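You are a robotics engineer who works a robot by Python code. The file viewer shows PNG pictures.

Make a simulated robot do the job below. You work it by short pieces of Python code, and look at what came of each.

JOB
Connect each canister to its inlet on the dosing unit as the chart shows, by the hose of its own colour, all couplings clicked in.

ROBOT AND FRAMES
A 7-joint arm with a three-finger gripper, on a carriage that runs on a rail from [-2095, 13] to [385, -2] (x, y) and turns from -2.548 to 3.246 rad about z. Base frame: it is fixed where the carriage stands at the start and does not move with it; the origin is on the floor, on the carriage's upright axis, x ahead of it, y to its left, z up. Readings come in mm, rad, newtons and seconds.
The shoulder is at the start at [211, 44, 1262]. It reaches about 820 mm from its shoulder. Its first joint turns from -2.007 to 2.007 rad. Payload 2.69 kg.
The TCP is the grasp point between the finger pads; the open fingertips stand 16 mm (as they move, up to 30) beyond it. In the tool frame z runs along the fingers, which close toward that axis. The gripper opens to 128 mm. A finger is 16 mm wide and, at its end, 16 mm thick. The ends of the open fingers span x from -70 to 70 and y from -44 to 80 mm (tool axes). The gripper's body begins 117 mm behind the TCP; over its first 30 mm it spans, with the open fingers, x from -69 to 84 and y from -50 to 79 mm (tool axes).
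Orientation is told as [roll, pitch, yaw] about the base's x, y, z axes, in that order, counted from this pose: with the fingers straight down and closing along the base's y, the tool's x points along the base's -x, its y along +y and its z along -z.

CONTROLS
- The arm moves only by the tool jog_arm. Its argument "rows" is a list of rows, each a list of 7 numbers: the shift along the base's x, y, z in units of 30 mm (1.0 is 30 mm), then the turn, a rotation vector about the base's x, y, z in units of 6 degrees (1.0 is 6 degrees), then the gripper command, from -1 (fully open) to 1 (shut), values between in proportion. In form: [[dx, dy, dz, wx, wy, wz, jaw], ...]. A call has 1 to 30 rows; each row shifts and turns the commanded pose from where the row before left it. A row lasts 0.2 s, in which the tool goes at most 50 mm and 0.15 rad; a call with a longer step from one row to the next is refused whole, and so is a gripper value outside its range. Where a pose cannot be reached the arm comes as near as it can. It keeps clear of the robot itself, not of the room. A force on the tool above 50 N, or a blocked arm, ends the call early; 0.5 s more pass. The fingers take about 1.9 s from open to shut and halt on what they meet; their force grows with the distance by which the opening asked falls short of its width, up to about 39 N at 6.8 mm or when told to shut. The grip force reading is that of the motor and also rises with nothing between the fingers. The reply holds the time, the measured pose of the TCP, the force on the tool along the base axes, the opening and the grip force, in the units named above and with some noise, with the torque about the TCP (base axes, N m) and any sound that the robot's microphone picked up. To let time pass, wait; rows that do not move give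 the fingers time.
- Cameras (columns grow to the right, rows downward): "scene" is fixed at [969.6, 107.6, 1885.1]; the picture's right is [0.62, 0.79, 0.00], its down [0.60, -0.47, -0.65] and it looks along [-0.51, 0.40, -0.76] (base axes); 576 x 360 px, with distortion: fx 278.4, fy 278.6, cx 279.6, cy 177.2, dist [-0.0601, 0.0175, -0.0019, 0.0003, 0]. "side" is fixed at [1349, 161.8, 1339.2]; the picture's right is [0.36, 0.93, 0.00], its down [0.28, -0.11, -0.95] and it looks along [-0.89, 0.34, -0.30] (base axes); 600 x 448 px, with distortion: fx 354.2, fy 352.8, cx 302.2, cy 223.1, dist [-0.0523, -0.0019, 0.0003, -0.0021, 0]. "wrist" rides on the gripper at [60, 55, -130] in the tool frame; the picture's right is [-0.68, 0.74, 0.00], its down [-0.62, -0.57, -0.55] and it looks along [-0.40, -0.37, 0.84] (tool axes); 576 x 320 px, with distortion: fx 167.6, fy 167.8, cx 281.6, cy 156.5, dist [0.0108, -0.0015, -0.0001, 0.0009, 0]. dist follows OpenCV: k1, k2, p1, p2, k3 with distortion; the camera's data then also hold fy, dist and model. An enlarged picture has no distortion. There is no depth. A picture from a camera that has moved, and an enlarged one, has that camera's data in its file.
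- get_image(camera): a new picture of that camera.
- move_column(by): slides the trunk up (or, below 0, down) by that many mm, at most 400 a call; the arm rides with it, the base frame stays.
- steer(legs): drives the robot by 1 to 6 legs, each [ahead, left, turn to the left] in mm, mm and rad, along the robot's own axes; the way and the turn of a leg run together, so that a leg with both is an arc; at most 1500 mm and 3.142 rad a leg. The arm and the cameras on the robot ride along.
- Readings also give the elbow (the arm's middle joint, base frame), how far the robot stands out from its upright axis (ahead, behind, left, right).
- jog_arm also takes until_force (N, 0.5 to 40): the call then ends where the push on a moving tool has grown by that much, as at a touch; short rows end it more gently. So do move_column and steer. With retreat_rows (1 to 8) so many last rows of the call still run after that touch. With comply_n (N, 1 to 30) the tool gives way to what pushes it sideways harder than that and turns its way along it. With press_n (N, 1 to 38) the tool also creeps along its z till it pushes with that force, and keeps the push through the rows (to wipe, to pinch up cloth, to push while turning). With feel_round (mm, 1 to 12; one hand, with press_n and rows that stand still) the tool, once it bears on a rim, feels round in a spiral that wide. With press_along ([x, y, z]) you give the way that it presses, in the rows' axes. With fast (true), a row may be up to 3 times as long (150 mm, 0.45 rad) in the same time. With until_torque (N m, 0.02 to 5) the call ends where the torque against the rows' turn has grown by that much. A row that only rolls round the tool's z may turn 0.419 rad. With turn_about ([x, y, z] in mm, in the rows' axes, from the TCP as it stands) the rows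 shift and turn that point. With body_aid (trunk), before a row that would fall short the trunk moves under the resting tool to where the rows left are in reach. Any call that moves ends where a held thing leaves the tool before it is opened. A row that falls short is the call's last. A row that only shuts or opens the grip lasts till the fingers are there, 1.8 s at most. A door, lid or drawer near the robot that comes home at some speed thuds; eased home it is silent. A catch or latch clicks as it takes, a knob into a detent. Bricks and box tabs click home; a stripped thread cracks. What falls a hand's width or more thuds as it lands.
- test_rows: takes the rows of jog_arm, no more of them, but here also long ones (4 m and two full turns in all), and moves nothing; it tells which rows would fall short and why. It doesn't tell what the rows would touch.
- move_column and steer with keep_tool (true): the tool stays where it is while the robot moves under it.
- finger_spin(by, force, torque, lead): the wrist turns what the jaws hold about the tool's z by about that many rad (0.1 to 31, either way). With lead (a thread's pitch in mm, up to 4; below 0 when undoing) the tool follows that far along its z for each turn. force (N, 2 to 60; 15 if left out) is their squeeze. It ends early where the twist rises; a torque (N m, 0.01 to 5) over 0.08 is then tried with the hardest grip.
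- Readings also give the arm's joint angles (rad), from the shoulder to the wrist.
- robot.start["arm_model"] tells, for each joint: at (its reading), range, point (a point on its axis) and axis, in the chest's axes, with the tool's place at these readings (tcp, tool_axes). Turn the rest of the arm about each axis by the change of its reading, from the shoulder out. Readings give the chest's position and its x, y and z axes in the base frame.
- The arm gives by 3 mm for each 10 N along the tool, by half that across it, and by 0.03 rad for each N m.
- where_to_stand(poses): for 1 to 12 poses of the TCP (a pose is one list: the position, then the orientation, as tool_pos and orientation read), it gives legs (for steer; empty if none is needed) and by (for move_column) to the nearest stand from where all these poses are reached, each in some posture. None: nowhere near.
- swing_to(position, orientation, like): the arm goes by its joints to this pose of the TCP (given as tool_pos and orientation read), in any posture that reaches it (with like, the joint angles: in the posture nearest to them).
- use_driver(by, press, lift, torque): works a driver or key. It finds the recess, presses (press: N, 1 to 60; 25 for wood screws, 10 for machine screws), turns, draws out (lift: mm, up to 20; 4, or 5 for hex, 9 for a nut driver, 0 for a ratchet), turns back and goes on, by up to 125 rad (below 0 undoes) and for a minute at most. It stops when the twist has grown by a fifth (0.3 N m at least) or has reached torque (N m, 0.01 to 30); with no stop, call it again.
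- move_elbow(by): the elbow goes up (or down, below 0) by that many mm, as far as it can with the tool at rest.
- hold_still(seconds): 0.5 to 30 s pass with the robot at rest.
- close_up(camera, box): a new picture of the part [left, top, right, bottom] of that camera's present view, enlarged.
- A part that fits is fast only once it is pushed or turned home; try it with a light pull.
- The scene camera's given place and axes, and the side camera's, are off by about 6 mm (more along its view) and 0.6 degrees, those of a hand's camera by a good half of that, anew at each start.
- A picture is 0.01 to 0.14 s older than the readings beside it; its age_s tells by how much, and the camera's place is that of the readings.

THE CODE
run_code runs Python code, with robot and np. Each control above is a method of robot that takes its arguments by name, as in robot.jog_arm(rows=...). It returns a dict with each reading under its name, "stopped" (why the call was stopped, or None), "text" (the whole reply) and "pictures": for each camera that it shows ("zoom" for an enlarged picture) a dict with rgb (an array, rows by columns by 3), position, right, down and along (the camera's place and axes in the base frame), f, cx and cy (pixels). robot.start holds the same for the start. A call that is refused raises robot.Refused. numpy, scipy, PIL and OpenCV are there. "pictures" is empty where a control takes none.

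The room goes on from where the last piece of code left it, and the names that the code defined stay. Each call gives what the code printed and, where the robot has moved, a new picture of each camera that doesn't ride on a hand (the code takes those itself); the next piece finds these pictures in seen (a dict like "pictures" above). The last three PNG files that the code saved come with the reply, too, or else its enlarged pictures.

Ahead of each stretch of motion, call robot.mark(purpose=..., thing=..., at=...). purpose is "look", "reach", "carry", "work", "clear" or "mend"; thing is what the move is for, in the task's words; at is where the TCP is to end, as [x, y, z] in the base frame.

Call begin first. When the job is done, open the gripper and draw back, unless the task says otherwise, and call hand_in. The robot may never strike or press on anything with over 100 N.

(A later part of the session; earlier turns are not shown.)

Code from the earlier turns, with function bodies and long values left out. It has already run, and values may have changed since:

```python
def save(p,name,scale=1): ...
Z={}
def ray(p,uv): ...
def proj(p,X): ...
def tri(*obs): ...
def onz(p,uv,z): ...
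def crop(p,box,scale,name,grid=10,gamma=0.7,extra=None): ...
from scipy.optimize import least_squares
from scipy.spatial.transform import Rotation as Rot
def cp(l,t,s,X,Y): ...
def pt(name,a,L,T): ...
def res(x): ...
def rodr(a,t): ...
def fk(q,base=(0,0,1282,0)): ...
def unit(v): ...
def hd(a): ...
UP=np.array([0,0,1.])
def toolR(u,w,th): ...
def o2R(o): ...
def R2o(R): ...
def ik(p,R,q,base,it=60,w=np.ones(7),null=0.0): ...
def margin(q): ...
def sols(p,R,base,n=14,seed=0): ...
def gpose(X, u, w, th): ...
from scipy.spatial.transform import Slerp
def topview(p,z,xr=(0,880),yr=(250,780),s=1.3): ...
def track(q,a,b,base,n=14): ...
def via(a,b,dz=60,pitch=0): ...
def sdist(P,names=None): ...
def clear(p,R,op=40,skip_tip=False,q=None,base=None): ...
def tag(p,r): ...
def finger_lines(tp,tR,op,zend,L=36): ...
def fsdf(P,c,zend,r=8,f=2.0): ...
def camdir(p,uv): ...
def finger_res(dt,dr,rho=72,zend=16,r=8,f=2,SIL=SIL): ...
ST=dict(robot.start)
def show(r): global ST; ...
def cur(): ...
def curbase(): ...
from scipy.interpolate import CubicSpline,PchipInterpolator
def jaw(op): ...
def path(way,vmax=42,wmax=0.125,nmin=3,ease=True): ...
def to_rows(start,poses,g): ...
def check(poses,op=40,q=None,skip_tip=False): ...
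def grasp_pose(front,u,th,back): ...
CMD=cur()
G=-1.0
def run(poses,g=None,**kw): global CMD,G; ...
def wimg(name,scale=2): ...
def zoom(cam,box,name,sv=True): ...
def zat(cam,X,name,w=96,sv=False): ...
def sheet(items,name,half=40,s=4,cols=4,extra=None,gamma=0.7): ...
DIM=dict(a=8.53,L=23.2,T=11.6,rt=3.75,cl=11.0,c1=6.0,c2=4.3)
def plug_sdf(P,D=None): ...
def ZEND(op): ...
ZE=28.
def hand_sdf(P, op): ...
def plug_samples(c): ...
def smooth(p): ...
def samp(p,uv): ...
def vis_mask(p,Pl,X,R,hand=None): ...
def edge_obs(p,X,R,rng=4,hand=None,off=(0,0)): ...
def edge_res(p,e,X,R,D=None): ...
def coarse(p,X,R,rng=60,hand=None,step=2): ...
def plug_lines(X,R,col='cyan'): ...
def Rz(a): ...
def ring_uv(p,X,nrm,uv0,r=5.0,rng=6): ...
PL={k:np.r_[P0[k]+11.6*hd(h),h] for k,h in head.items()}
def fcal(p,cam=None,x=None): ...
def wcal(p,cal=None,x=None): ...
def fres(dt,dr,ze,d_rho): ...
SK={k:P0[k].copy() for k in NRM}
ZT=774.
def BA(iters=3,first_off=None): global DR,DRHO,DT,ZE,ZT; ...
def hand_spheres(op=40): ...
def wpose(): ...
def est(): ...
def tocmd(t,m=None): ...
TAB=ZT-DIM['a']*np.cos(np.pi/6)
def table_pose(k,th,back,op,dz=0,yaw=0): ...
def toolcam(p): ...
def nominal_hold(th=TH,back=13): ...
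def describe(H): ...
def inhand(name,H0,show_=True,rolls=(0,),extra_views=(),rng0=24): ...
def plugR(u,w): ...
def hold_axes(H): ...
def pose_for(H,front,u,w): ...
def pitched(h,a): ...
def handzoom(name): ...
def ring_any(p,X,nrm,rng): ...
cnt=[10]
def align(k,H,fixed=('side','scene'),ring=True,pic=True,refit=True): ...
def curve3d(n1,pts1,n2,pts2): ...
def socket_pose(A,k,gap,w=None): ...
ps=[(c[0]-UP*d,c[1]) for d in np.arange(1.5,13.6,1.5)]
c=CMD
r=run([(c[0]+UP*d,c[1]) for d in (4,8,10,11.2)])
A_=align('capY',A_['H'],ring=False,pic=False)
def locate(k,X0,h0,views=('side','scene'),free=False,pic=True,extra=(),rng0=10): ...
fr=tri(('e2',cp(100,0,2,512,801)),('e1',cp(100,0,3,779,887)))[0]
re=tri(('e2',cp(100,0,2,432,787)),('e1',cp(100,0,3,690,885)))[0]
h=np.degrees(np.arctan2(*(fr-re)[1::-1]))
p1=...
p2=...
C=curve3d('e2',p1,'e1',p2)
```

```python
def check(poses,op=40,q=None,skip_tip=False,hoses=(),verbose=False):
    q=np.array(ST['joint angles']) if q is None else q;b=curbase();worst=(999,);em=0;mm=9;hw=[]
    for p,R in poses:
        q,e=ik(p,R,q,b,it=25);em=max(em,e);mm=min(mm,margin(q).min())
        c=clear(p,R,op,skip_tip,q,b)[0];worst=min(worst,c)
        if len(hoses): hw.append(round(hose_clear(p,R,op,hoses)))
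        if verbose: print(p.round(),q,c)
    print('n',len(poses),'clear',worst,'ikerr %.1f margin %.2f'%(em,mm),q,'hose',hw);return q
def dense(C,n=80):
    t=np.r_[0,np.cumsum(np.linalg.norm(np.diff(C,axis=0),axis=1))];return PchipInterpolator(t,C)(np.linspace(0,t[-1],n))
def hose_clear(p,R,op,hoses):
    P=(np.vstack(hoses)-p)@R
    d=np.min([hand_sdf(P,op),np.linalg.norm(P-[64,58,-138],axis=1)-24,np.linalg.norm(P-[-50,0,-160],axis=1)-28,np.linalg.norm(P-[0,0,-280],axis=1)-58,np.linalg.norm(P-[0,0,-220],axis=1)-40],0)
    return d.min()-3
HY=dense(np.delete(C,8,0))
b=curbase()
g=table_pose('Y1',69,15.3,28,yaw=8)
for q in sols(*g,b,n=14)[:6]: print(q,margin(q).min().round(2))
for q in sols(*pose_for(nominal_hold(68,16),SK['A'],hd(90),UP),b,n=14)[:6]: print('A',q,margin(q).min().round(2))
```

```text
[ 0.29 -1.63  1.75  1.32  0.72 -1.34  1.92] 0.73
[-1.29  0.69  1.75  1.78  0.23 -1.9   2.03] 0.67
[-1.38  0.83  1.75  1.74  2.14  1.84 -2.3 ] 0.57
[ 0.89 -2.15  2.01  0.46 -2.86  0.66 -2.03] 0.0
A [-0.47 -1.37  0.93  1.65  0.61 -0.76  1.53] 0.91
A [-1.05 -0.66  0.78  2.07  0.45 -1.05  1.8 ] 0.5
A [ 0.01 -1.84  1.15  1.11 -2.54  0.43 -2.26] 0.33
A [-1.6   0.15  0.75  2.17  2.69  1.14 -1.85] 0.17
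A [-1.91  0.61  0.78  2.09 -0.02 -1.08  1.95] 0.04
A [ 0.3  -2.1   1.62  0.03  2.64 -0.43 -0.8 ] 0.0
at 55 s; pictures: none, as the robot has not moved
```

```python
from scipy.optimize import minimize
def jpath(Q,vmax=40,wmax=0.12,qmax=0.28,ease=(True,True)):
    Q=np.array(Q);b=curbase();d=np.abs(np.diff(Q,axis=0)).max(1)**0.7+1e-3;s=np.r_[0,np.cumsum(d)];f=PchipInterpolator(s,Q)
    t=np.linspace(0,s[-1],200);q=f(t);F_=[fk(x,b)[:2] for x in q];pp=np.array([x[0] for x in F_]);rr=Rot.from_matrix([x[1] for x in F_])
    ds=np.max([np.linalg.norm(np.diff(pp,axis=0),axis=1)/vmax,(rr[1:]*rr[:-1].inv()).magnitude()/wmax,np.abs(np.diff(q,axis=0)).max(1)/qmax],0)+1e-9
    L=np.r_[0,np.cumsum(ds)];n=int(np.ceil(L[-1]+sum(ease)));v=np.ones(n)
    if ease[0]: v[:2]=(.33,.7)
    if ease[1]: v[-2:]=(.7,.33)
    tt=np.interp(np.cumsum(v)/v.sum()*L[-1],L,t);return [fk(x,b)[:2] for x in f(tt)],f(tt)
def straight_via(tcp,qa,qb,fr=0.5):
    b=curbase();qm=qa*(1-fr)+qb*fr
    def fn(x):
        q=qm.copy();q[:4]=x;q[5]=0;return np.r_[(fk(q,b)[0]-tcp)/10,(x-qm[:4])*[3,1,1,1]]
    q=qm.copy();q[:4]=least_squares(fn,qm[:4]).x;q[5]=0;return q
def blend(poses,a,b_):
    """shift a model path so that it starts at a and ends at b_ exactly"""
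    n=len(poses);e=b_[0]-poses[-1][0];er=Rot.from_matrix(b_[1]@poses[-1][1].T).as_rotvec()
    return [(p+e*(i+1)/n,Rot.from_rotvec(er*(i+1)/n).as_matrix()@R) for i,(p,R) in enumerate(poses)]
qn=np.array(ST['joint angles']);c0=(CMD[0]-UP*3,CMD[1])
ret=(c0[0]-c0[1][:,2]*70+[-15,0,0],c0[1])
qr,_=ik(*ret,qn,b)
gY1=table_pose('Y1',69,15.3,28,yaw=8);uY=hd(PL['Y1'][3]+8)
pre=(gY1[0]-gY1[1][:,0]*35+UP*60-uY*25,gY1[1]);hi=(gY1[0]-gY1[1][:,0]*50+UP*215-uY*25,gY1[1])
qh,e=ik(*hi,np.array([-.8,-.1,1.3,1.9,0.2,-1.3,1.9]),b);qp,e2=ik(*pre,qh,b);print(qh,qp,e,e2)
qv=straight_via(np.array([620,575,1150.]),qr,qh,0.45);print(qv,fk(qv,b)[0],fk(qv,b)[1][:,2])
ps,Qs=jpath([qn,qr,qv,qh,qp]);check(ps,34,hoses=[HY],verbose=True)
print(robot.test_rows(rows=to_rows(CMD,ps,G)[:30])['text'])
```

```text
[-0.73  0.    1.01  2.57  0.43 -2.06  2.14] [-0.8   0.05  1.6   2.15  0.56 -2.26  2.23] 34.12802534456339 0.002063047060208439
[-1.13  0.02  0.19  2.14 -0.27  0.    0.98] [ 620.09  575.22 1149.84] [ 0.32  0.65 -0.69]
[508. 569. 980.] [-1.43 -0.07  0.81  1.55 -0.86  1.    0.12] (16, 'hG', 'kn')
[ 490.  567. 1001.] [-1.46 -0.08  0.77  1.53 -0.86  1.1   0.07] (18, 'hG', 'tip')
[ 472.  571. 1035.] [-1.48 -0.09  0.69  1.52 -0.84  1.17  0.03] (46, 'hG', 'tip')
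[ 479.  578. 1059.] [-1.46 -0.08  0.61  1.56 -0.8   1.11  0.08] (71, 'hG', 'tip')
[ 490.  581. 1073.] [-1.43 -0.07  0.54  1.61 -0.76  1.03  0.16] (86, 'hG', 'tip')
[ 502.  583. 1083.] [-1.41 -0.05  0.49  1.67 -0.71  0.94  0.23] (99, 'hG', 'tip')
[ 514.  583. 1092.] [-1.38 -0.04  0.44  1.72 -0.66  0.84  0.31] (112, 'hG', 'tip')
[ 527.  583. 1099.] [-1.36 -0.02  0.39  1.78 -0.61  0.75  0.39] (126, 'hG', 'tip')
[ 539.  582. 1107.] [-1.33  0.    0.35  1.83 -0.56  0.65  0.46] (132, 'hY', 'tip')
[ 552.  581. 1114.] [-1.31  0.03  0.31  1.88 -0.51  0.55  0.54] (134, 'hY', 'tip')
[ 565.  580. 1121.] [-1.29  0.05  0.28  1.94 -0.45  0.45  0.6 ] (136, 'hY', 'tip')
[ 578.  578. 1128.] [-1.27  0.07  0.25  1.99 -0.39  0.35  0.67] (140, 'hY', 'tip')
[ 591.  577. 1135.] [-1.24  0.08  0.22  2.04 -0.31  0.24  0.72] (140, 'unit', 'tip')
[ 604.  575. 1143.] [-1.2   0.07  0.2   2.09 -0.23  0.13  0.77] (140, 'unit', 'tip')
[ 618.  575. 1149.] [-1.14  0.03  0.19  2.13 -0.14  0.02  0.83] (140, 'unit', 'tip')
[ 633.  576. 1154.] [-1.06 -0.04  0.2   2.17 -0.06 -0.11  0.9 ] (138, 'unit', 'tip')
[ 649.  576. 1156.] [-0.98 -0.11  0.22  2.21  0.   -0.26  1.01] (139, 'unit', 'tip')
[ 667.  574. 1157.] [-0.92 -0.16  0.25  2.25  0.04 -0.42  1.14] (145, 'unit', 'tip')
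[ 687.  569. 1155.] [-0.86 -0.19  0.29  2.29  0.08 -0.6   1.27] (157, 'unit', 'tip')
[ 707.  560. 1151.] [-0.81 -0.2   0.34  2.34  0.13 -0.8   1.41] (175, 'unit', 'tip')
[ 727.  547. 1143.] [-0.77 -0.2   0.42  2.39  0.18 -1.02  1.56] (167, 'hR', 'tip')
[ 746.  528. 1129.] [-0.72 -0.2   0.52  2.44  0.25 -1.29  1.72] (150, 'hR', 'tip')
[ 758.  505. 1106.] [-0.68 -0.18  0.65  2.49  0.32 -1.57  1.88] (130, 'hR', 'tip')
[ 760.  483. 1074.] [-0.66 -0.16  0.79  2.54  0.4  -1.82  2.03] (108, 'hR', 'tip')
[ 753.  466. 1039.] [-0.65 -0.15  0.92  2.56  0.46 -1.99  2.12] (91, 'hR', 'tip')
[ 742.  454. 1003.] [-0.65 -0.13  1.04  2.56  0.5  -2.08  2.17] (85, 'hR', 'tip')
[736. 449. 964.] [-0.66 -0.12  1.17  2.51  0.54 -2.16  2.21] (72, 'cR', 'tip')
[734. 451. 925.] [-0.68 -0.1   1.32  2.4   0.58 -2.22  2.25] (65, 'cR', 'tip')
[729. 454. 886.] [-0.7  -0.1   1.47  2.27  0.61 -2.26  2.27] (63, 'cR', 'tip')
[723. 454. 859.] [-0.71 -0.09  1.56  2.19  0.63 -2.27  2.28] (63, 'cR', 'tip')
[720. 453. 846.] [-0.72 -0.09  1.6   2.15  0.64 -2.27  2.28] (60, 'table', 'tip')
n 31 clear (16, 'hG', 'kn') ikerr 0.0 margin 0.00 [-0.72 -0.09  1.6   2.15  0.64 -2.27  2.28] hose [11, 19, 26, 25, 25, 26, 26, 31, 35, 44, 56, 69, 82, 96, 108, 113, 117, 127, 136, 142, 143, 139, 131, 119, 105, 92, 69, 50, 38, 30, 25]
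every row is in reach
at 57 s; pictures: scene, side
```

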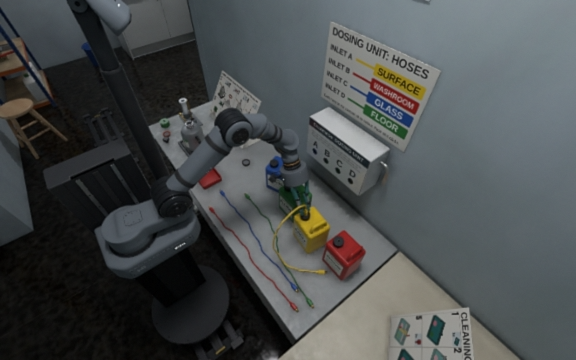

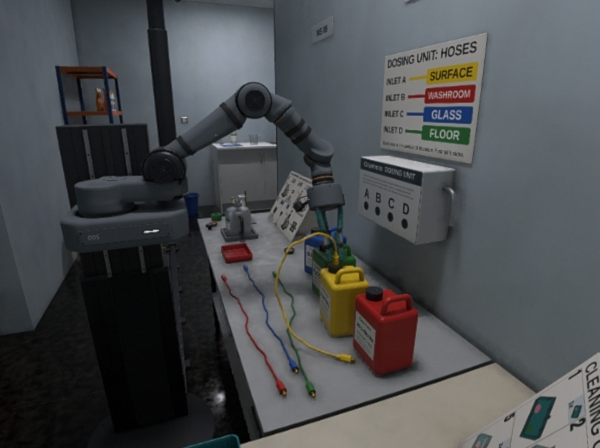

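```python
robot.mark(purpose='clear',thing='yellow coupling on the yellow canister',at=list(ret[0]))
c0=(CMD[0]-UP*3,CMD[1]);ret=(c0[0]-c0[1][:,2]*65,c0[1]);qr,_=ik(*ret,qn,b)
hi=(gY1[0]-gY1[1][:,0]*50+UP*215+uY*10,toolR(uY,UP,50))
pre=(gY1[0]-gY1[1][:,0]*22+UP*45-uY*35,gY1[1])
qh,e=ik(*hi,np.array([-.7,-.2,1.0,2.2,0.3,-1.3,1.9]),b);qp,e2=ik(*pre,qh,b);print(qh,qp,e,e2)
qv=straight_via(np.array([625,570,1115.]),qr,qh,0.45)
ps,Qs=jpath([qn,qr,qv,qh,qp],wmax=0.13);ps=blend(ps,None,pre);check(ps,30,hoses=[HY])
tr=robot.test_rows(rows=to_rows(c0,ps,jaw(30))[:30])['text'];print(tr)
if tr.startswith('every') and len(ps)<=30:
    r=run([c0,c0],[G,jaw(30)])
    robot.mark(purpose='reach',thing='yellow hose, free coupling',at=list(gY1[0]))
    r=run(ps)
    wimg('w8')
    zoom('scene',[255,185,351,290],'e1',False);zoom('side',[260,215,400,375],'e2',False)
    crop('e1',(100,0,480,358),2,'s1',grid=20);crop('e2',(100,0,500,447),2,'s2',grid=20)
```

```text
[-0.64 -0.21  0.66  2.37  0.07 -0.88  1.83] [-0.75 -0.1   1.67  2.12  0.72 -2.35  2.35] 0.005026889143383857 0.0014299500450378178
n 29 clear (19, 'hG', 'kn') ikerr 0.1 margin 0.22 [-0.54 -0.49  1.66  2.1   0.86 -2.29  2.42] hose [10, 14, 14, 15, 20, 28, 41, 48, 50, 54, 60, 68, 74, 78, 83, 88, 94, 102, 104, 107, 109, 109, 104, 94, 82, 61, 34, 17, 7]
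every row is in reach
t 58.7 stop None pos [518.1, 569.3, 967.6] ori [-0.432, -0.016, 1.52] F [0.1, -0.1, 0.3] T [0.02, 0.01, 0.0] w 30.1 gf 0.0
   q [-1.419, -0.061, 0.829, 1.567, -0.864, 0.948, 0.157] chest [278.8, -2.7, 1201.6] ["joints allow a turn about the tool's z of: [2.967, -3.142]"]
   off cmd [ 1.3  0.3 -1.2] [3.05 0.84 1.01]
t 65.0 stop None pos [702.8, 449.9, 830.8] ori [1.206, 0.004, -0.57] F [-0.1, -0.4, 0.4] T [0.03, -0.01, -0.02] w 30.1 gf 0.1
   q [-0.609, -0.375, 1.665, 2.115, 0.845, -2.337, 2.428] chest [278.8, -2.5, 1201.5] ["joints allow a turn about the tool's z of: [0.524, -5.411]"]
   off cmd [-0.82 -1.75 -0.19] [ 3.6   2.45 -4.33]
at 65 s; pictures: scene, side, w8.png, s1.png, s2.png
```

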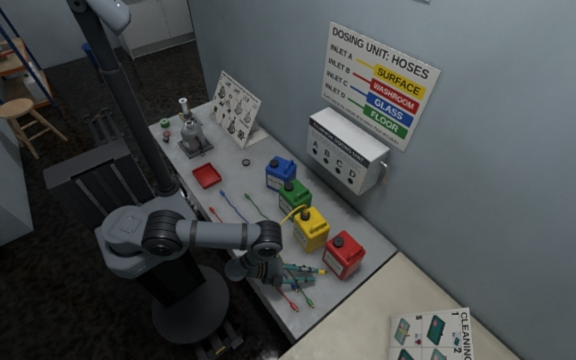

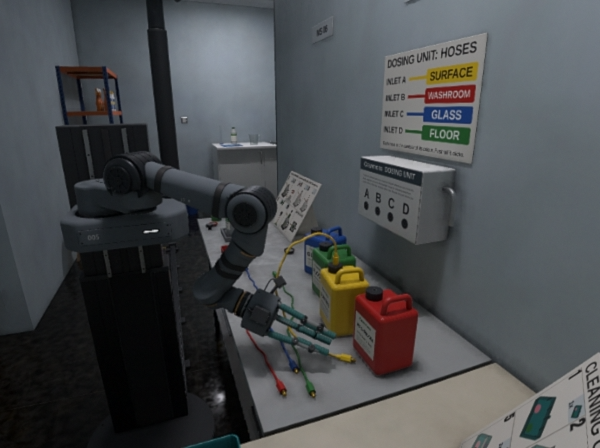

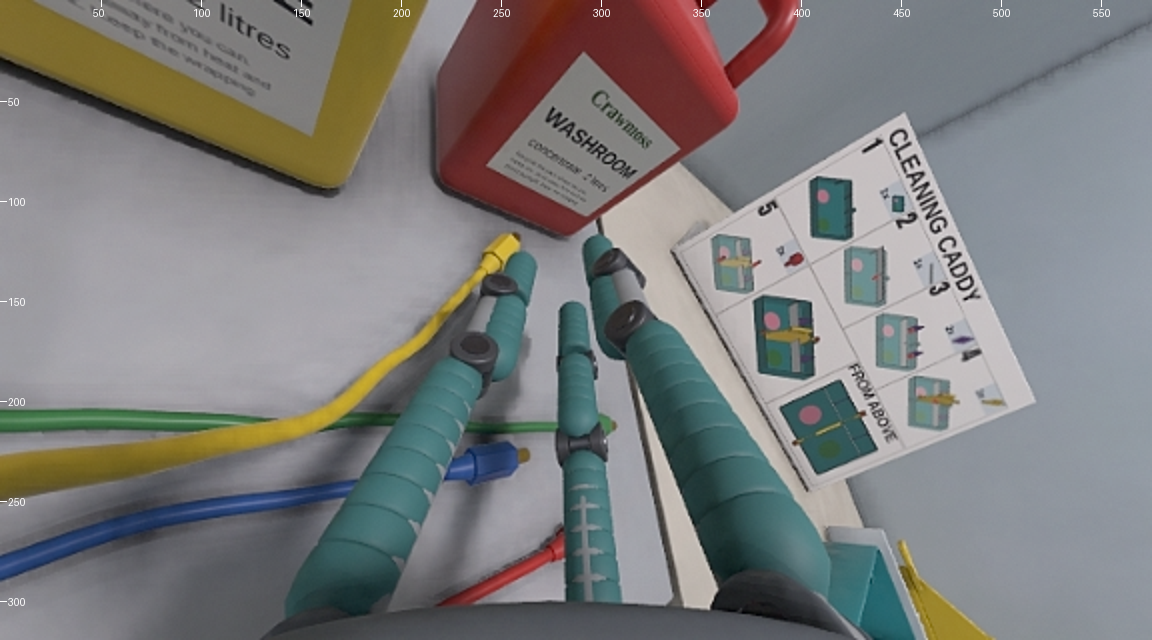

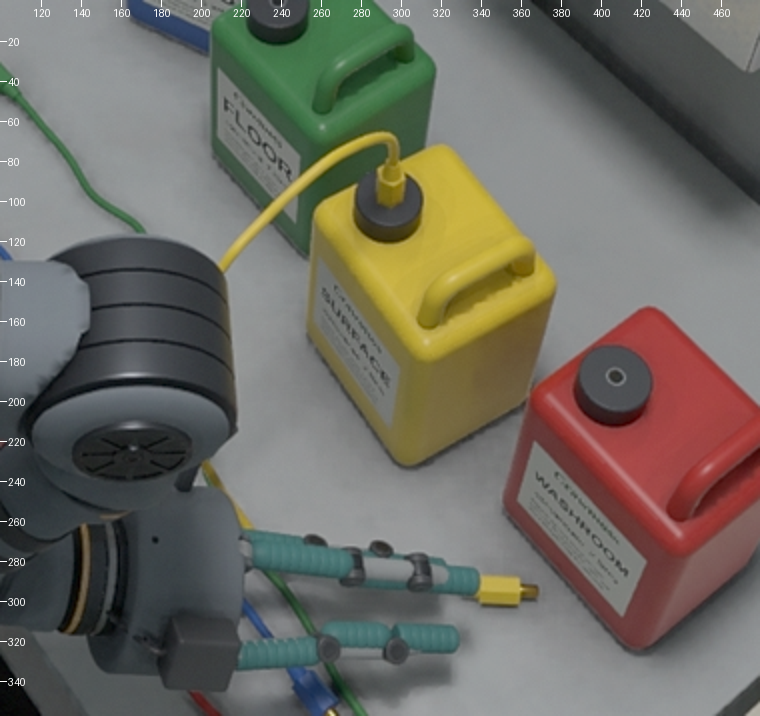

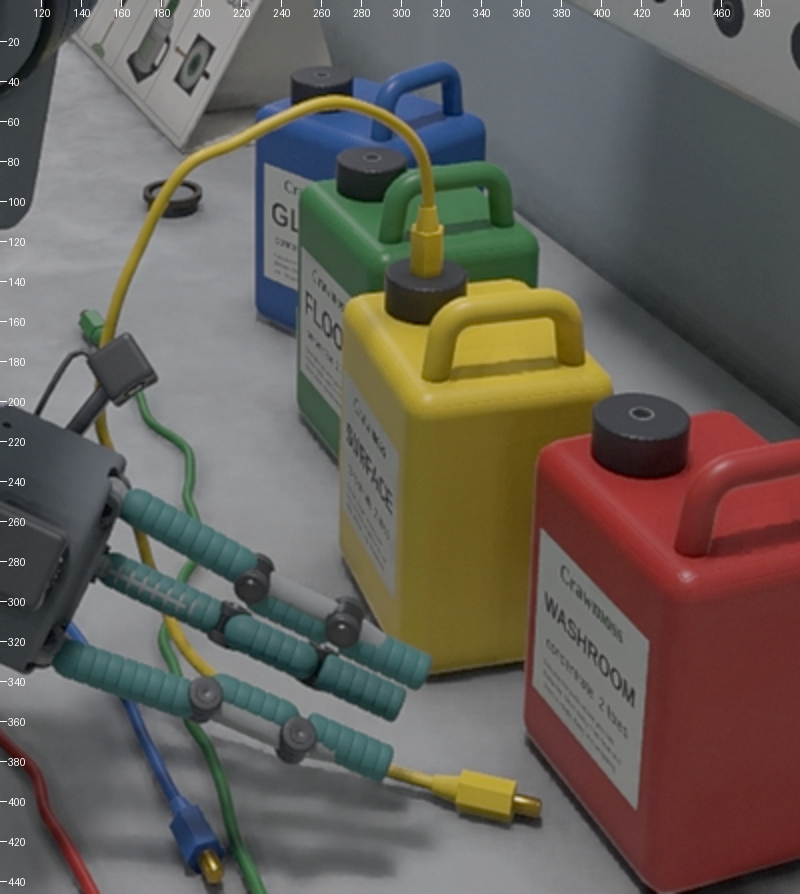

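```python
def relfit(k,name=None,pic=True,rng0=30,z=None,H0=None):
    """coupling on the bench seen from the hand camera; returns the tool pose to go with PL[k]"""
    cnt[0]+=1;n='r%d'%cnt[0];X=PL[k][:3].copy();X[2]=ZT if z is None else z;h=PL[k][3]
    p=zat('wrist',X-10*hd(h),n,w=104);R=Rz(h)
    for it,rng in enumerate((7,5,4,3,2.5)):
        e=edge_obs(p,X,R,rng,off=coarse(p,X,R,rng0) if it==0 else (0,0));P=e['f'](DIM)[0][e['m']]
        def fn(x):
            return np.r_[((proj(p,P@Rz(h+x[3]).T+X+x[:3])-e['uv'])*e['n']).sum(1)*e['w'],(X[2]+x[2]-ZT)/0.35]
        s=least_squares(fn,np.zeros(4),loss='soft_l1' if it==0 else 'cauchy');X=X+s.x[:3];h+=s.x[3];R=Rz(h)
    print(k,'seen',X,'h %.1f'%h,'shift',X-PL[k][:3],'dh %.1f'%(h-PL[k][3]),'inl',(np.abs(s.fun)<.7).sum(),len(s.fun))
    if pic: crop(p,(100,0,480,320),2,'rel',grid=50,extra=plug_lines(X,R))
    dz=np.array([0,0,ZT-X[2]]);PL[k]=np.r_[X+dz,h]
    Xt=(X-p['tp'])@p['tR'];describe((Xt,p['tR'].T@R))
    return p['tp']+dz,p['tR']
m=relfit('Y1')
t=tocmd(table_pose('Y1',69,15.3,30,dz=11,yaw=8),m)
ps=path([CMD,(t[0]+UP*14-uY*6,t[1]),t],vmax=13,nmin=5)
r=run(ps)
m=relfit('Y1')
zoom('side',[260,215,400,375],'e2',False);crop('e2',(0,0,500,447),2,'s2',grid=20);wimg('w8')
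```

```text
Y1 seen [723.23 528.53 765.82] h 50.2 shift [-2.18  5.48  0.78] dh 0.6 inl 54 63
hold: front [ 21.55 -33.02  92.07] tilt 69.0 skew -7.2 roll -0.4 ahead of fingers 70.1 axis at fingers [ 30.29 -57.95]
t 66.6 stop None pos [703.2, 494.4, 798.0] ori [1.208, -0.002, -0.554] F [0.6, -0.4, -0.2] T [0.03, 0.01, 0.02] w 30.1 gf 0.1
   q [-0.667, -0.377, 1.724, 1.881, 0.717, -2.054, 2.271] chest [278.9, -2.6, 1201.5] ["joints allow a turn about the tool's z of: [0.698, -5.236]"]
   off cmd [-0.76 -1.4  -0.98] [ 6.11  1.05 -3.02]
Y1 seen [726.07 530.45 763.84] h 49.8 shift [ 2.83  1.92 -2.01] dh -0.4 inl 44 65
hold: front [ -3.25 -17.62  48.58] tilt 69.2 skew -8.5 roll 0.2 ahead of fingers 23.2 axis at fingers [  0.17 -25.78]
at 67 s; pictures: scene, side, rel.png, s2.png, w8.png
```

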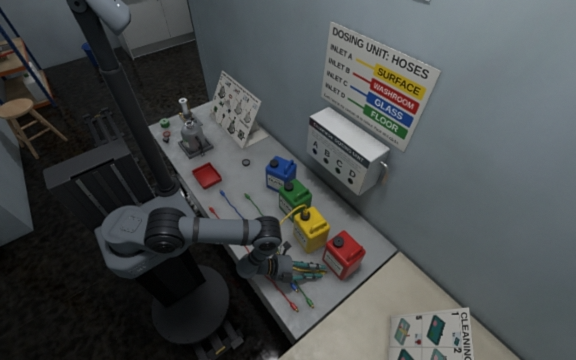

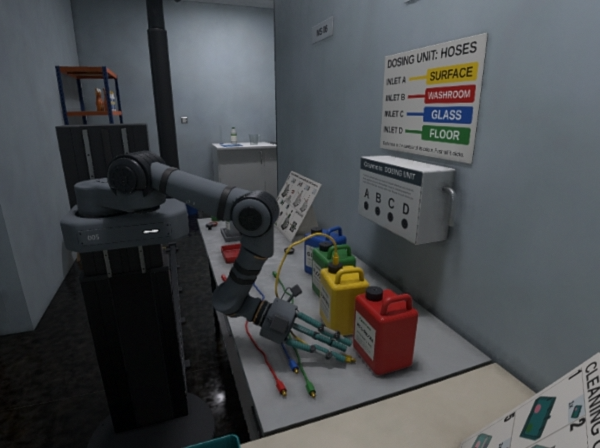

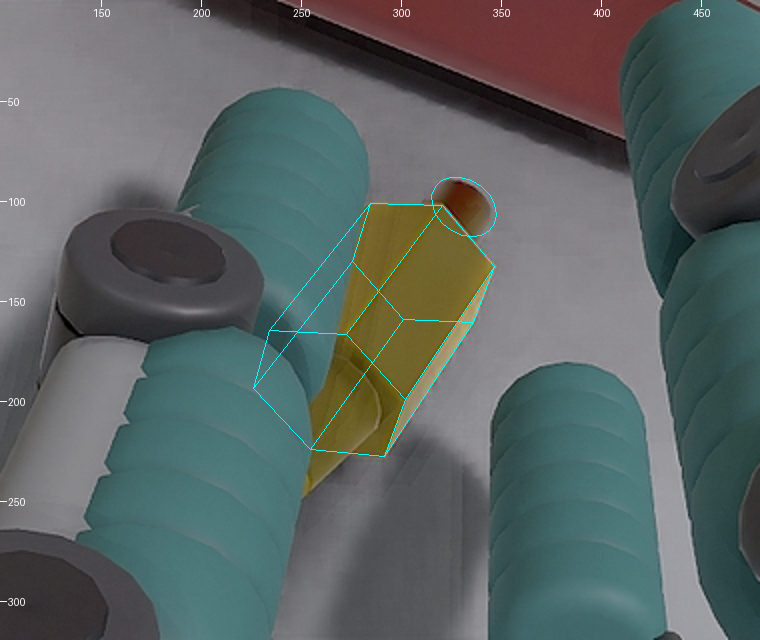

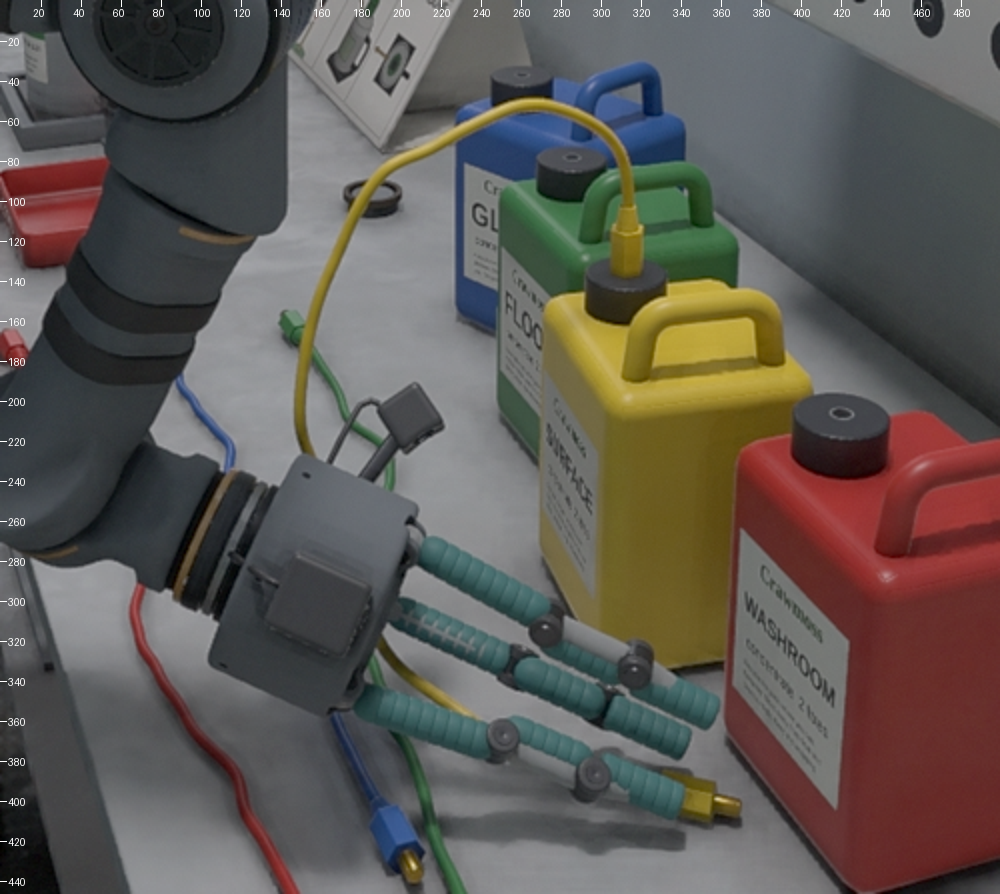

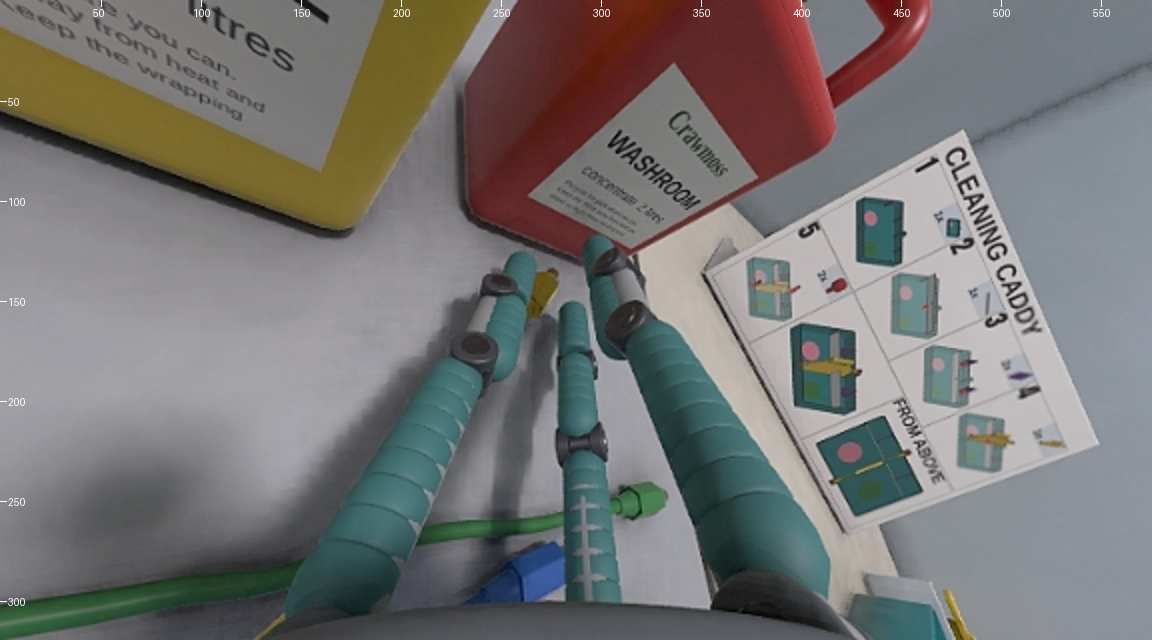

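```python
t=tocmd(table_pose('Y1',69,16,30,yaw=4),m)
sl=Slerp([0,1],Rot.from_matrix([CMD[1],t[1]]))
ps=[(CMD[0]*(1-f)+(t[0]+UP*3.5)*f,sl(f).as_matrix()) for f in (0.3,0.65,1)]+[(t[0]+UP*d,t[1]) for d in np.arange(2.3,-4.5,-1.1)]
r=run(ps,until_force=3)
def touchfit(k,op,rng0=30):
    """with the fingertips on the bench the coupling's height in the tool frame is known"""
    cnt[0]+=1;n='t%d'%cnt[0];zoom('wrist',[222,105,330,165],n,False);p=Z[n];tR=p['tR']
    low=min((tR@(hd(a)*(op/2+8)+[0,0,ZE-2]))[2] for a in (210,330))-6*np.hypot(*tR[:2,2])-2
    tp=p['tp'].copy();dz=TAB-(tp[2]+low);wcal(p,x=np.r_[0,0,dz,0,0,0]);print('tool height read - touch',-dz)
    X=PL[k][:3].copy();X[2]=ZT;h=PL[k][3];R=Rz(h)
    for it,rng in enumerate((7,5,4,3,2.5)):
        e=edge_obs(p,X,R,rng,off=coarse(p,X,R,rng0) if it==0 else (0,0));P=e['f'](DIM)[0][e['m']]
        fn=lambda x:((proj(p,P@Rz(h+x[2]).T+X+[x[0],x[1],0])-e['uv'])*e['n']).sum(1)*e['w']
        s=least_squares(fn,np.zeros(3),loss='soft_l1' if it==0 else 'cauchy');X=X+[s.x[0],s.x[1],0];h+=s.x[2];R=Rz(h)
    print(k,X,'h %.1f'%h,'inl',(np.abs(s.fun)<.7).sum(),len(s.fun));PL[k]=np.r_[X,h]
    crop(p,(100,0,480,320),2,'rel',grid=50,extra=plug_lines(X,R));describe(((X-p['tp'])@tR,tR.T@R))
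    return p['tp'],tR
m=touchfit('Y1',30)
zat('side',PL['Y1'][:3]-20*uY,'e3',w=100,sv=True)
```

```text
t 68.3 stop stopped in row 6: the force on the tool changed by as much as was asked; the commanded pose now lies on the row's line, as far along as the tool got pos [703.6, 496.9, 789.2] ori [1.203, -0.001, -0.629] F [0.4, 0.1, 1.3] T [0.0, 0.0, -0.02] w 30.1 gf 0.0
   q [-0.726, -0.375, 1.751, 1.84, 0.822, -2.019, 2.311] chest [278.7, -2.7, 1201.5] ["joints allow a turn about the tool's z of: [0.698, -5.236]", "stopped in row 6: the force on the tool changed by as much as was asked; the commanded pose now lies on the row's line, as far along as the tool got"]
   off cmd [-0.69 -0.76  7.64] [ 3.68  0.36 -0.19]
tool height read - touch 1.663619592004352
Y1 [727.37 527.7  765.86] h 43.8 inl 54 75
hold: front [-3.37 -6.41 40.75] tilt 68.8 skew -10.0 roll 0.1 ahead of fingers 14.9 axis at fingers [ -0.78 -11.71]
at 68 s; pictures: scene, side, rel.png, e3.png
```

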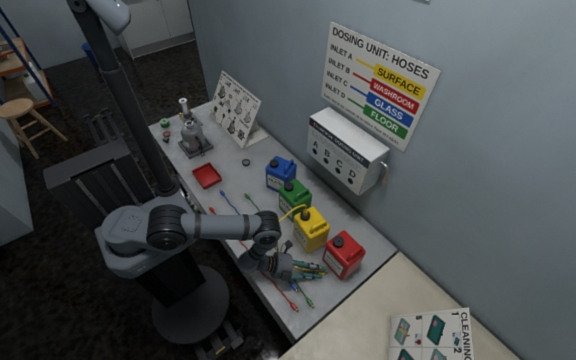

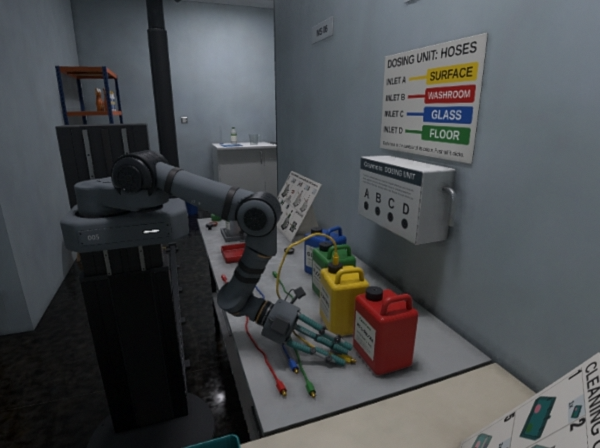

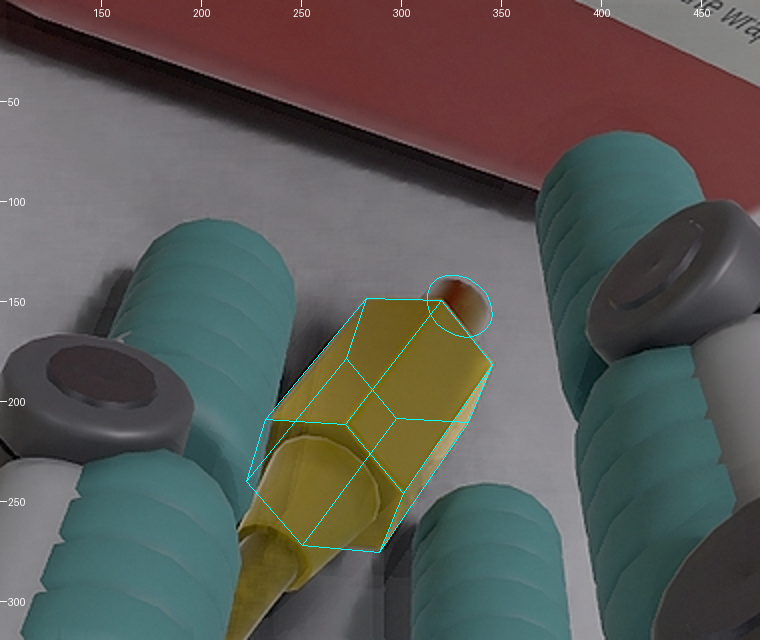

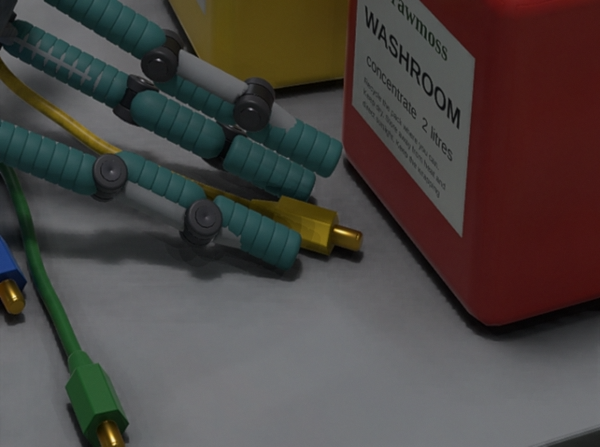

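```python
c=CMD;sx=-c[1][:,0]*1.8-hd(54)*0.4
r=run([(c[0]+sx*0.6-UP*1.5,c[1]),(c[0]+sx-UP*3.0,c[1])],[G,jaw(11)])
zoom('wrist',[222,105,330,165],'w9',False)
H0=nominal_hold(69,16);H0=(H0[0]+[-1.5,0,0],rodr([0,1,0],np.radians(-6))@H0[1])
H=inhand('w9',H0)
```

```text
t 69.1 stop None pos [706.3, 497.1, 786.4] ori [1.205, 0.0, -0.629] F [-1.7, -0.4, 0.9] T [0.06, 0.0, 0.01] w 19.6 gf 20.4
   q [-0.721, -0.372, 1.761, 1.82, 0.808, -2.011, 2.302] chest [278.6, -2.8, 1201.5] ["joints allow a turn about the tool's z of: [0.698, -5.236]"]
   off cmd [1.48 1.58 0.2 ] [ 2.21 -0.37  0.  ]
inliers 17 of 36 sd [0.22 0.22 0.58 0.56 0.5  1.3 ]
hold: front [-1.03 -2.32 37.53] tilt 68.6 skew -4.4 roll 1.7 ahead of fingers 11.2 axis at fingers [-0.17 -6.41]
at 69 s; pictures: scene, side, s1.png
```

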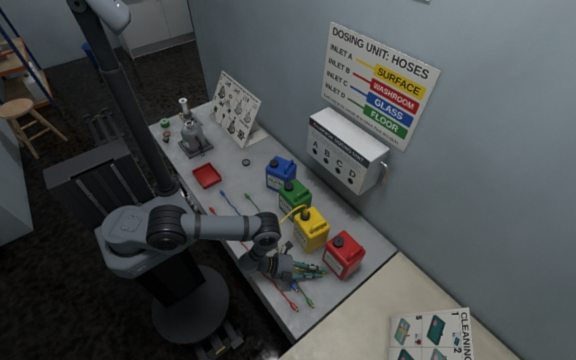

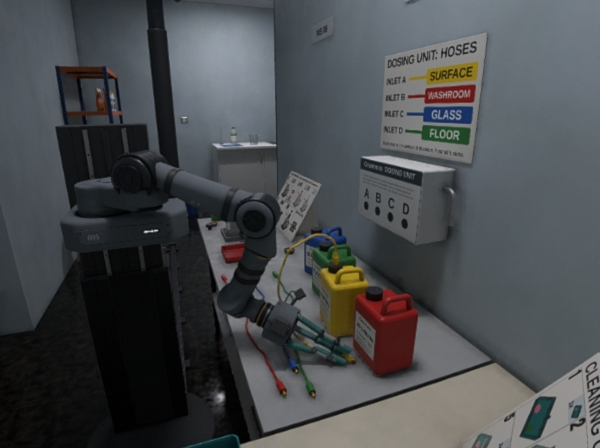

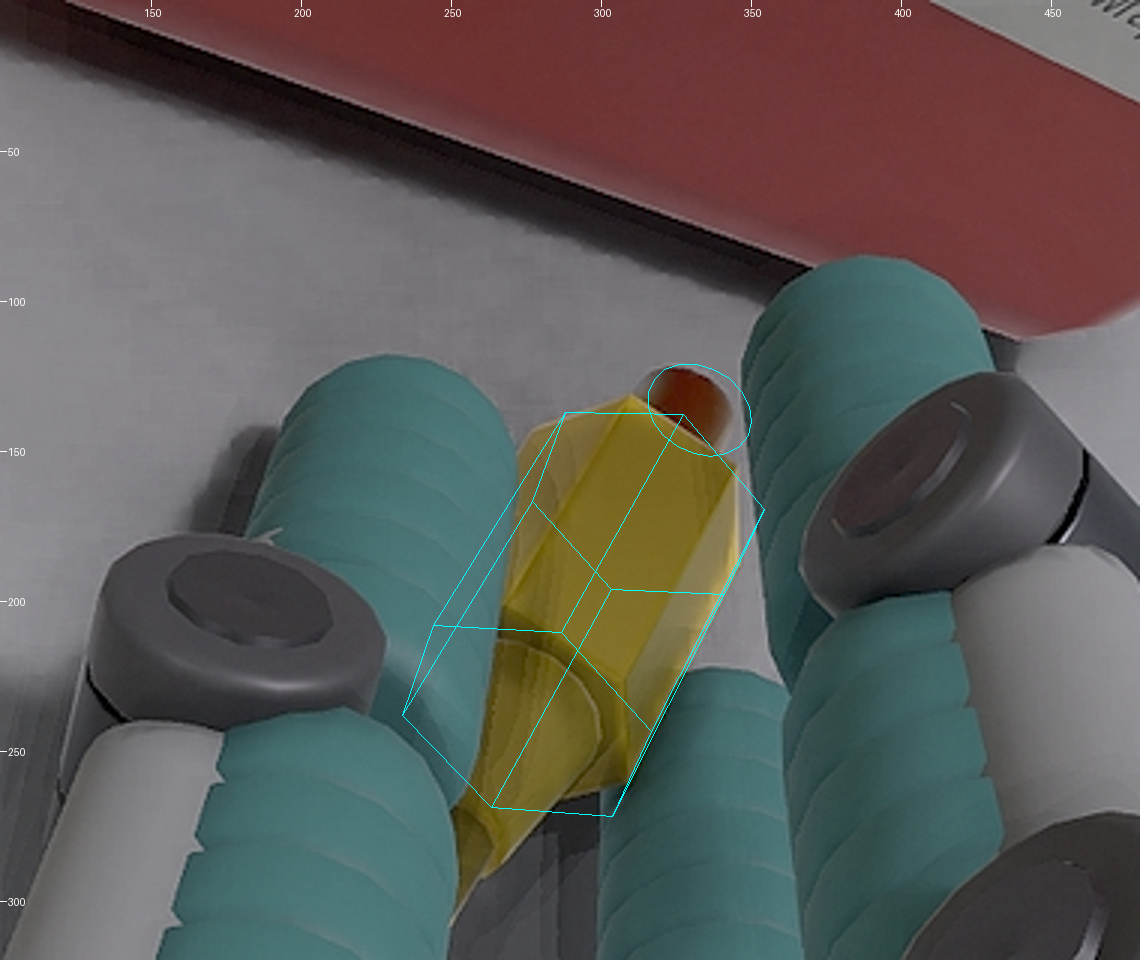

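```python
r=show(robot.hold_still(seconds=0.5))
zoom('wrist',[222,105,330,165],'w9',False)
H=inhand('w9',H0,rolls=(-30,-20,-10,10,20))
zat('side',PL['Y1'][:3]-20*uY,'e3',w=100,sv=True)
```

```text
t 71.7 stop None pos [706.6, 496.7, 786.2] ori [1.203, 0.0, -0.629] F [-0.8, 0.1, 2.1] T [0.02, -0.04, 0.01] w 18.2 gf 29.4
   q [-0.721, -0.372, 1.761, 1.822, 0.808, -2.011, 2.302] chest [278.7, -2.7, 1201.5] ['mean force: [0.16, 0.03, 1.43]']
inliers 25 of 49 sd [0.19 0.2  0.52 0.39 0.49 0.83]
hold: front [-0.95 -2.82 40.44] tilt 69.1 skew -3.3 roll -21.0 ahead of fingers 14.3 axis at fingers [-0.13 -7.91]
at 74 s; pictures: scene, side, s1.png, e3.png
```

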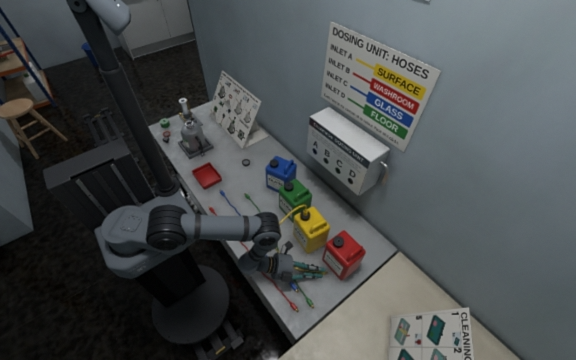

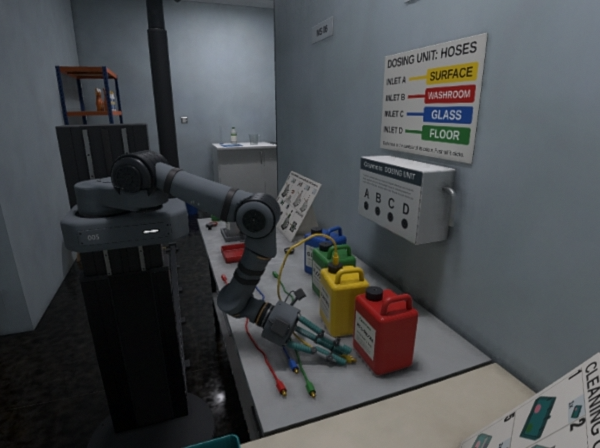

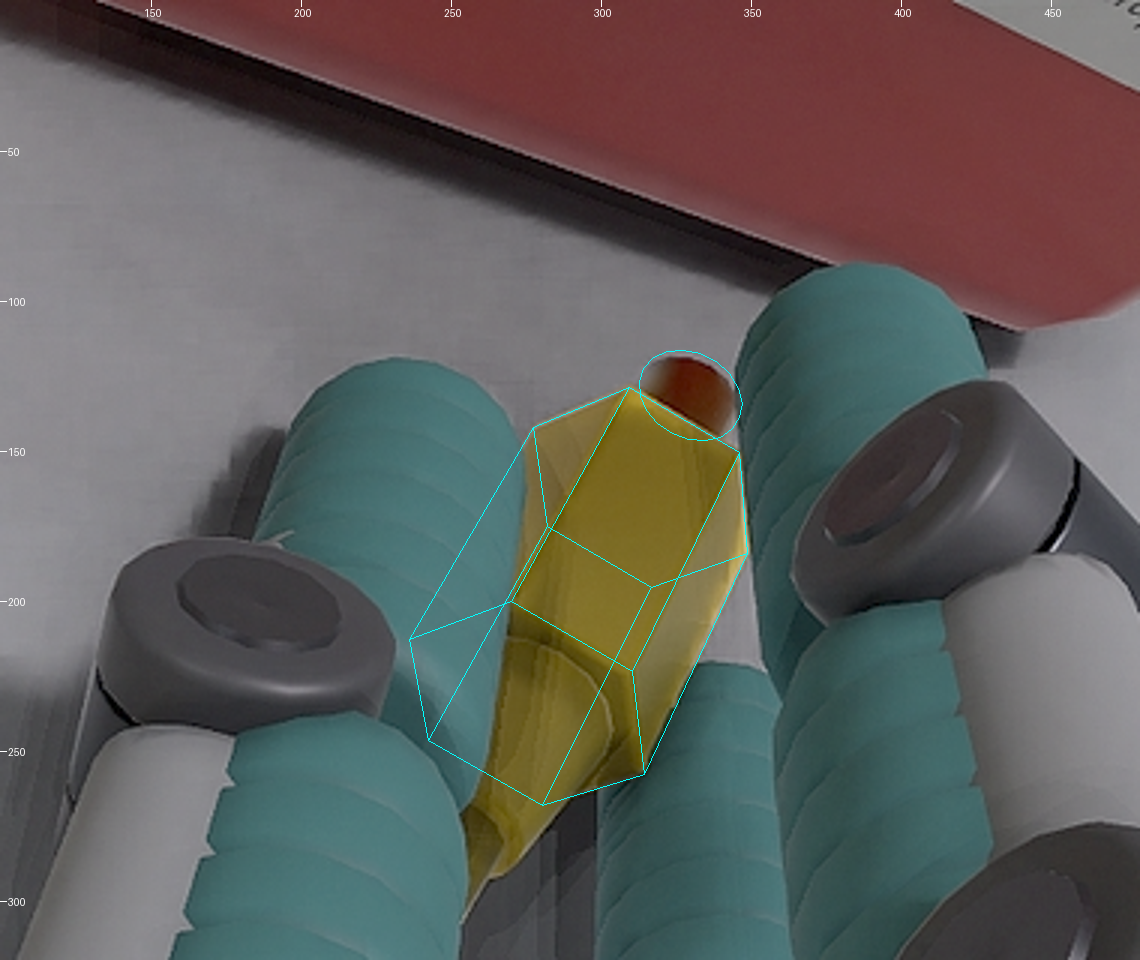

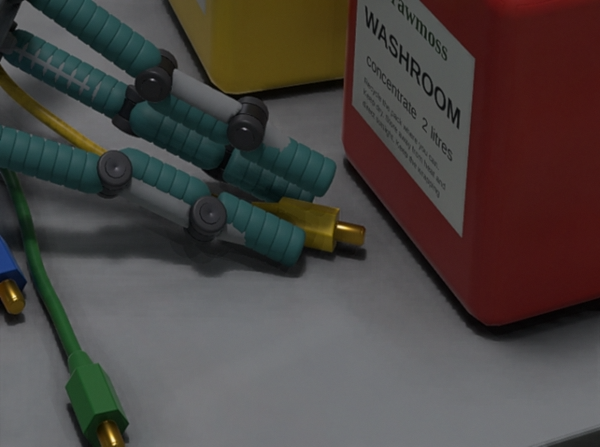

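```python
AT=pose_for(H,SK['A'],hd(90),UP)
robot.mark(purpose='carry',thing='yellow hose coupling to inlet A',at=list(AT[0]))
Xw=CMD[0]+CMD[1]@H[0]
way=[CMD,pose_for(H,Xw+[2,-8,55],*pitched(56,2)),pose_for(H,[745,540,975],*pitched(78,14)),pose_for(H,[680,630,1110],*pitched(88,8))]
ps=path(way,vmax=30,wmax=0.09);q=check(ps,18);tr=robot.test_rows(rows=to_rows(CMD,ps,G))['text'];print(tr)
ps2=path([way[-1],pose_for(H,[480,680,1110],*pitched(90,3)),pose_for(H,SK['A']-[0,30,0],hd(90),UP)],vmax=30);check(ps2,18,q)
if tr.startswith('every'):
    r=run(ps)
    zoom('wrist',[222,105,330,165],'w10',False);H=inhand('w10',H,False,rolls=(0,-8))
    zoom('scene',[220,120,400,300],'s2');zoom('side',[200,130,460,380],'s3')
```

```text
n 16 clear (13, 'table', 'tip') ikerr 0.1 margin 0.31 [-0.49 -0.44  0.54  1.94 -0.95 -0.74  2.47] hose []
every row is in reach
n 14 clear (33, 'unit', 'tip') ikerr 0.0 margin 0.27 [-1.05 -0.63  0.76  2.22  0.39 -1.23  1.9 ] hose []
t 77.7 stop None pos [681.8, 595.7, 1130.0] ori [1.066, 0.004, 0.02] F [0.6, -0.1, -0.3] T [0.0, -0.02, 0.0] w 18.2 gf 28.9
   q [-0.475, -0.461, 0.548, 1.929, -0.949, -0.731, 2.461] chest [278.9, -2.5, 1201.5] ["joints allow a turn about the tool's z of: [0.524, -5.411]"]
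   off cmd [ 1.82 -0.23 -2.  ] [-0.97 -4.04 -2.14]
inliers 33 of 49 sd [0.19 0.2  0.56 0.31 0.4  0.73]
hold: front [-0.9  -2.64 40.62] tilt 68.5 skew -3.2 roll -21.3 ahead of fingers 14.6 axis at fingers [-0.09 -7.97]
at 79 s; pictures: scene, side, s2.png, s3.png
```

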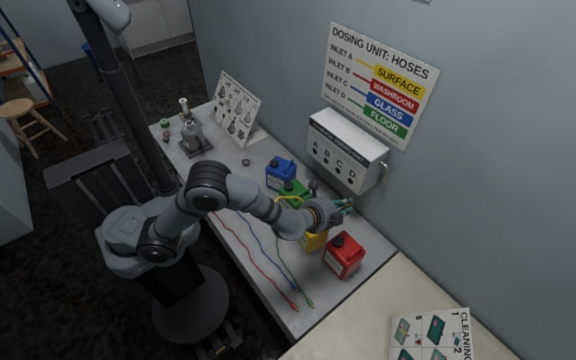

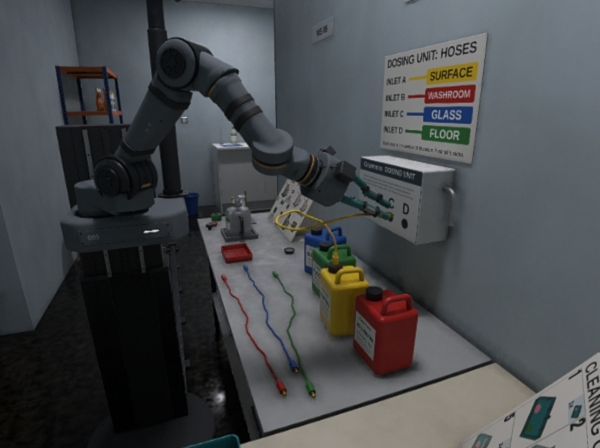

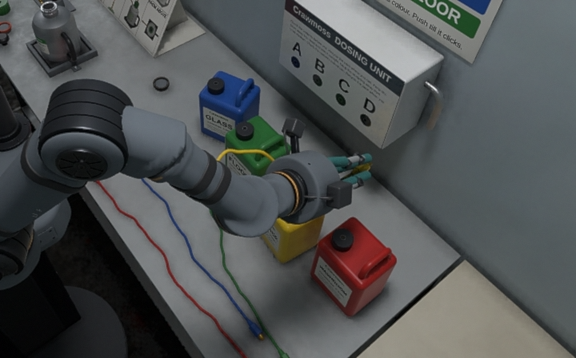

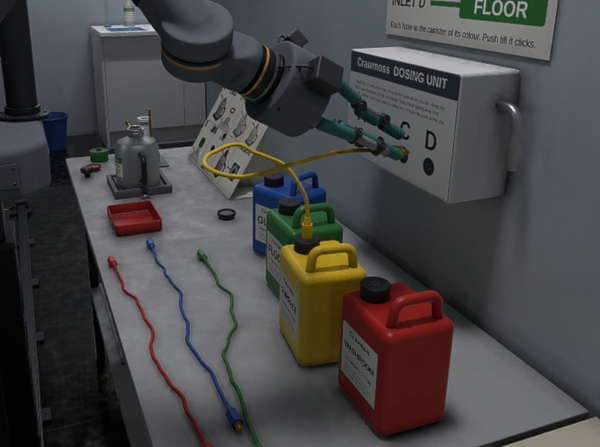

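```python
way=[CMD,pose_for(H,[480,680,1115],*pitched(90,4)),pose_for(H,SK['A']+[8,-45,18],*pitched(90,1)),pose_for(H,SK['A']-[0,28,0],hd(90),UP)]
ps=path(way,vmax=28,wmax=0.09);q=check(ps,18);tr=robot.test_rows(rows=to_rows(CMD,ps,G))['text'];print(tr)
r=run(ps)
zoom('scene',[220,100,400,280],'s2');zoom('side',[200,130,460,380],'s3')
A_=align('A',H)
```

```text
n 15 clear (31, 'unit', 'tip') ikerr 0.0 margin 0.26 [-1.05 -0.63  0.75  2.21  0.38 -1.19  1.89] hose []
every row is in reach
t 84.1 stop None pos [373.7, 692.3, 1060.4] ori [1.195, -0.001, 0.055] F [0.5, -0.7, 1.1] T [-0.02, -0.01, 0.04] w 18.2 gf 29.0
   q [-1.061, -0.602, 0.754, 2.208, 0.368, -1.192, 1.89] chest [278.9, -2.6, 1201.4] ["joints allow a turn about the tool's z of: [1.222, -4.887]"]
   off cmd [ 2.02  1.57 -1.03] [-0.25 -1.02 -0.29]
inliers 30 of 47 sd [0.18 0.23 0.51 0.4  0.52 0.78]
hold: front [-0.96 -2.4  40.51] tilt 68.0 skew -3.3 roll -22.1 ahead of fingers 14.5 axis at fingers [-0.13 -7.82]
wrist ring [338.82 145.12] [348.02 134.12] 4.8 0.06
hold: front [-0.93 -2.51 40.57] tilt 68.3 skew -3.2 roll -21.9 ahead of fingers 14.5 axis at fingers [-0.12 -7.88]
tool [ 375.08  688.95 1059.71] vs read [ 1.72 -4.45 -0.43] socket shift [0. 0. 0.] | tip-socket [  3.47 -17.85  -1.73] front-socket [  3.46 -29.85  -1.73] axis [  0.1 100.   -0. ] n 44 [44, 55]
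at 85 s; pictures: scene, side, s2.png, s3.png, al.png
```

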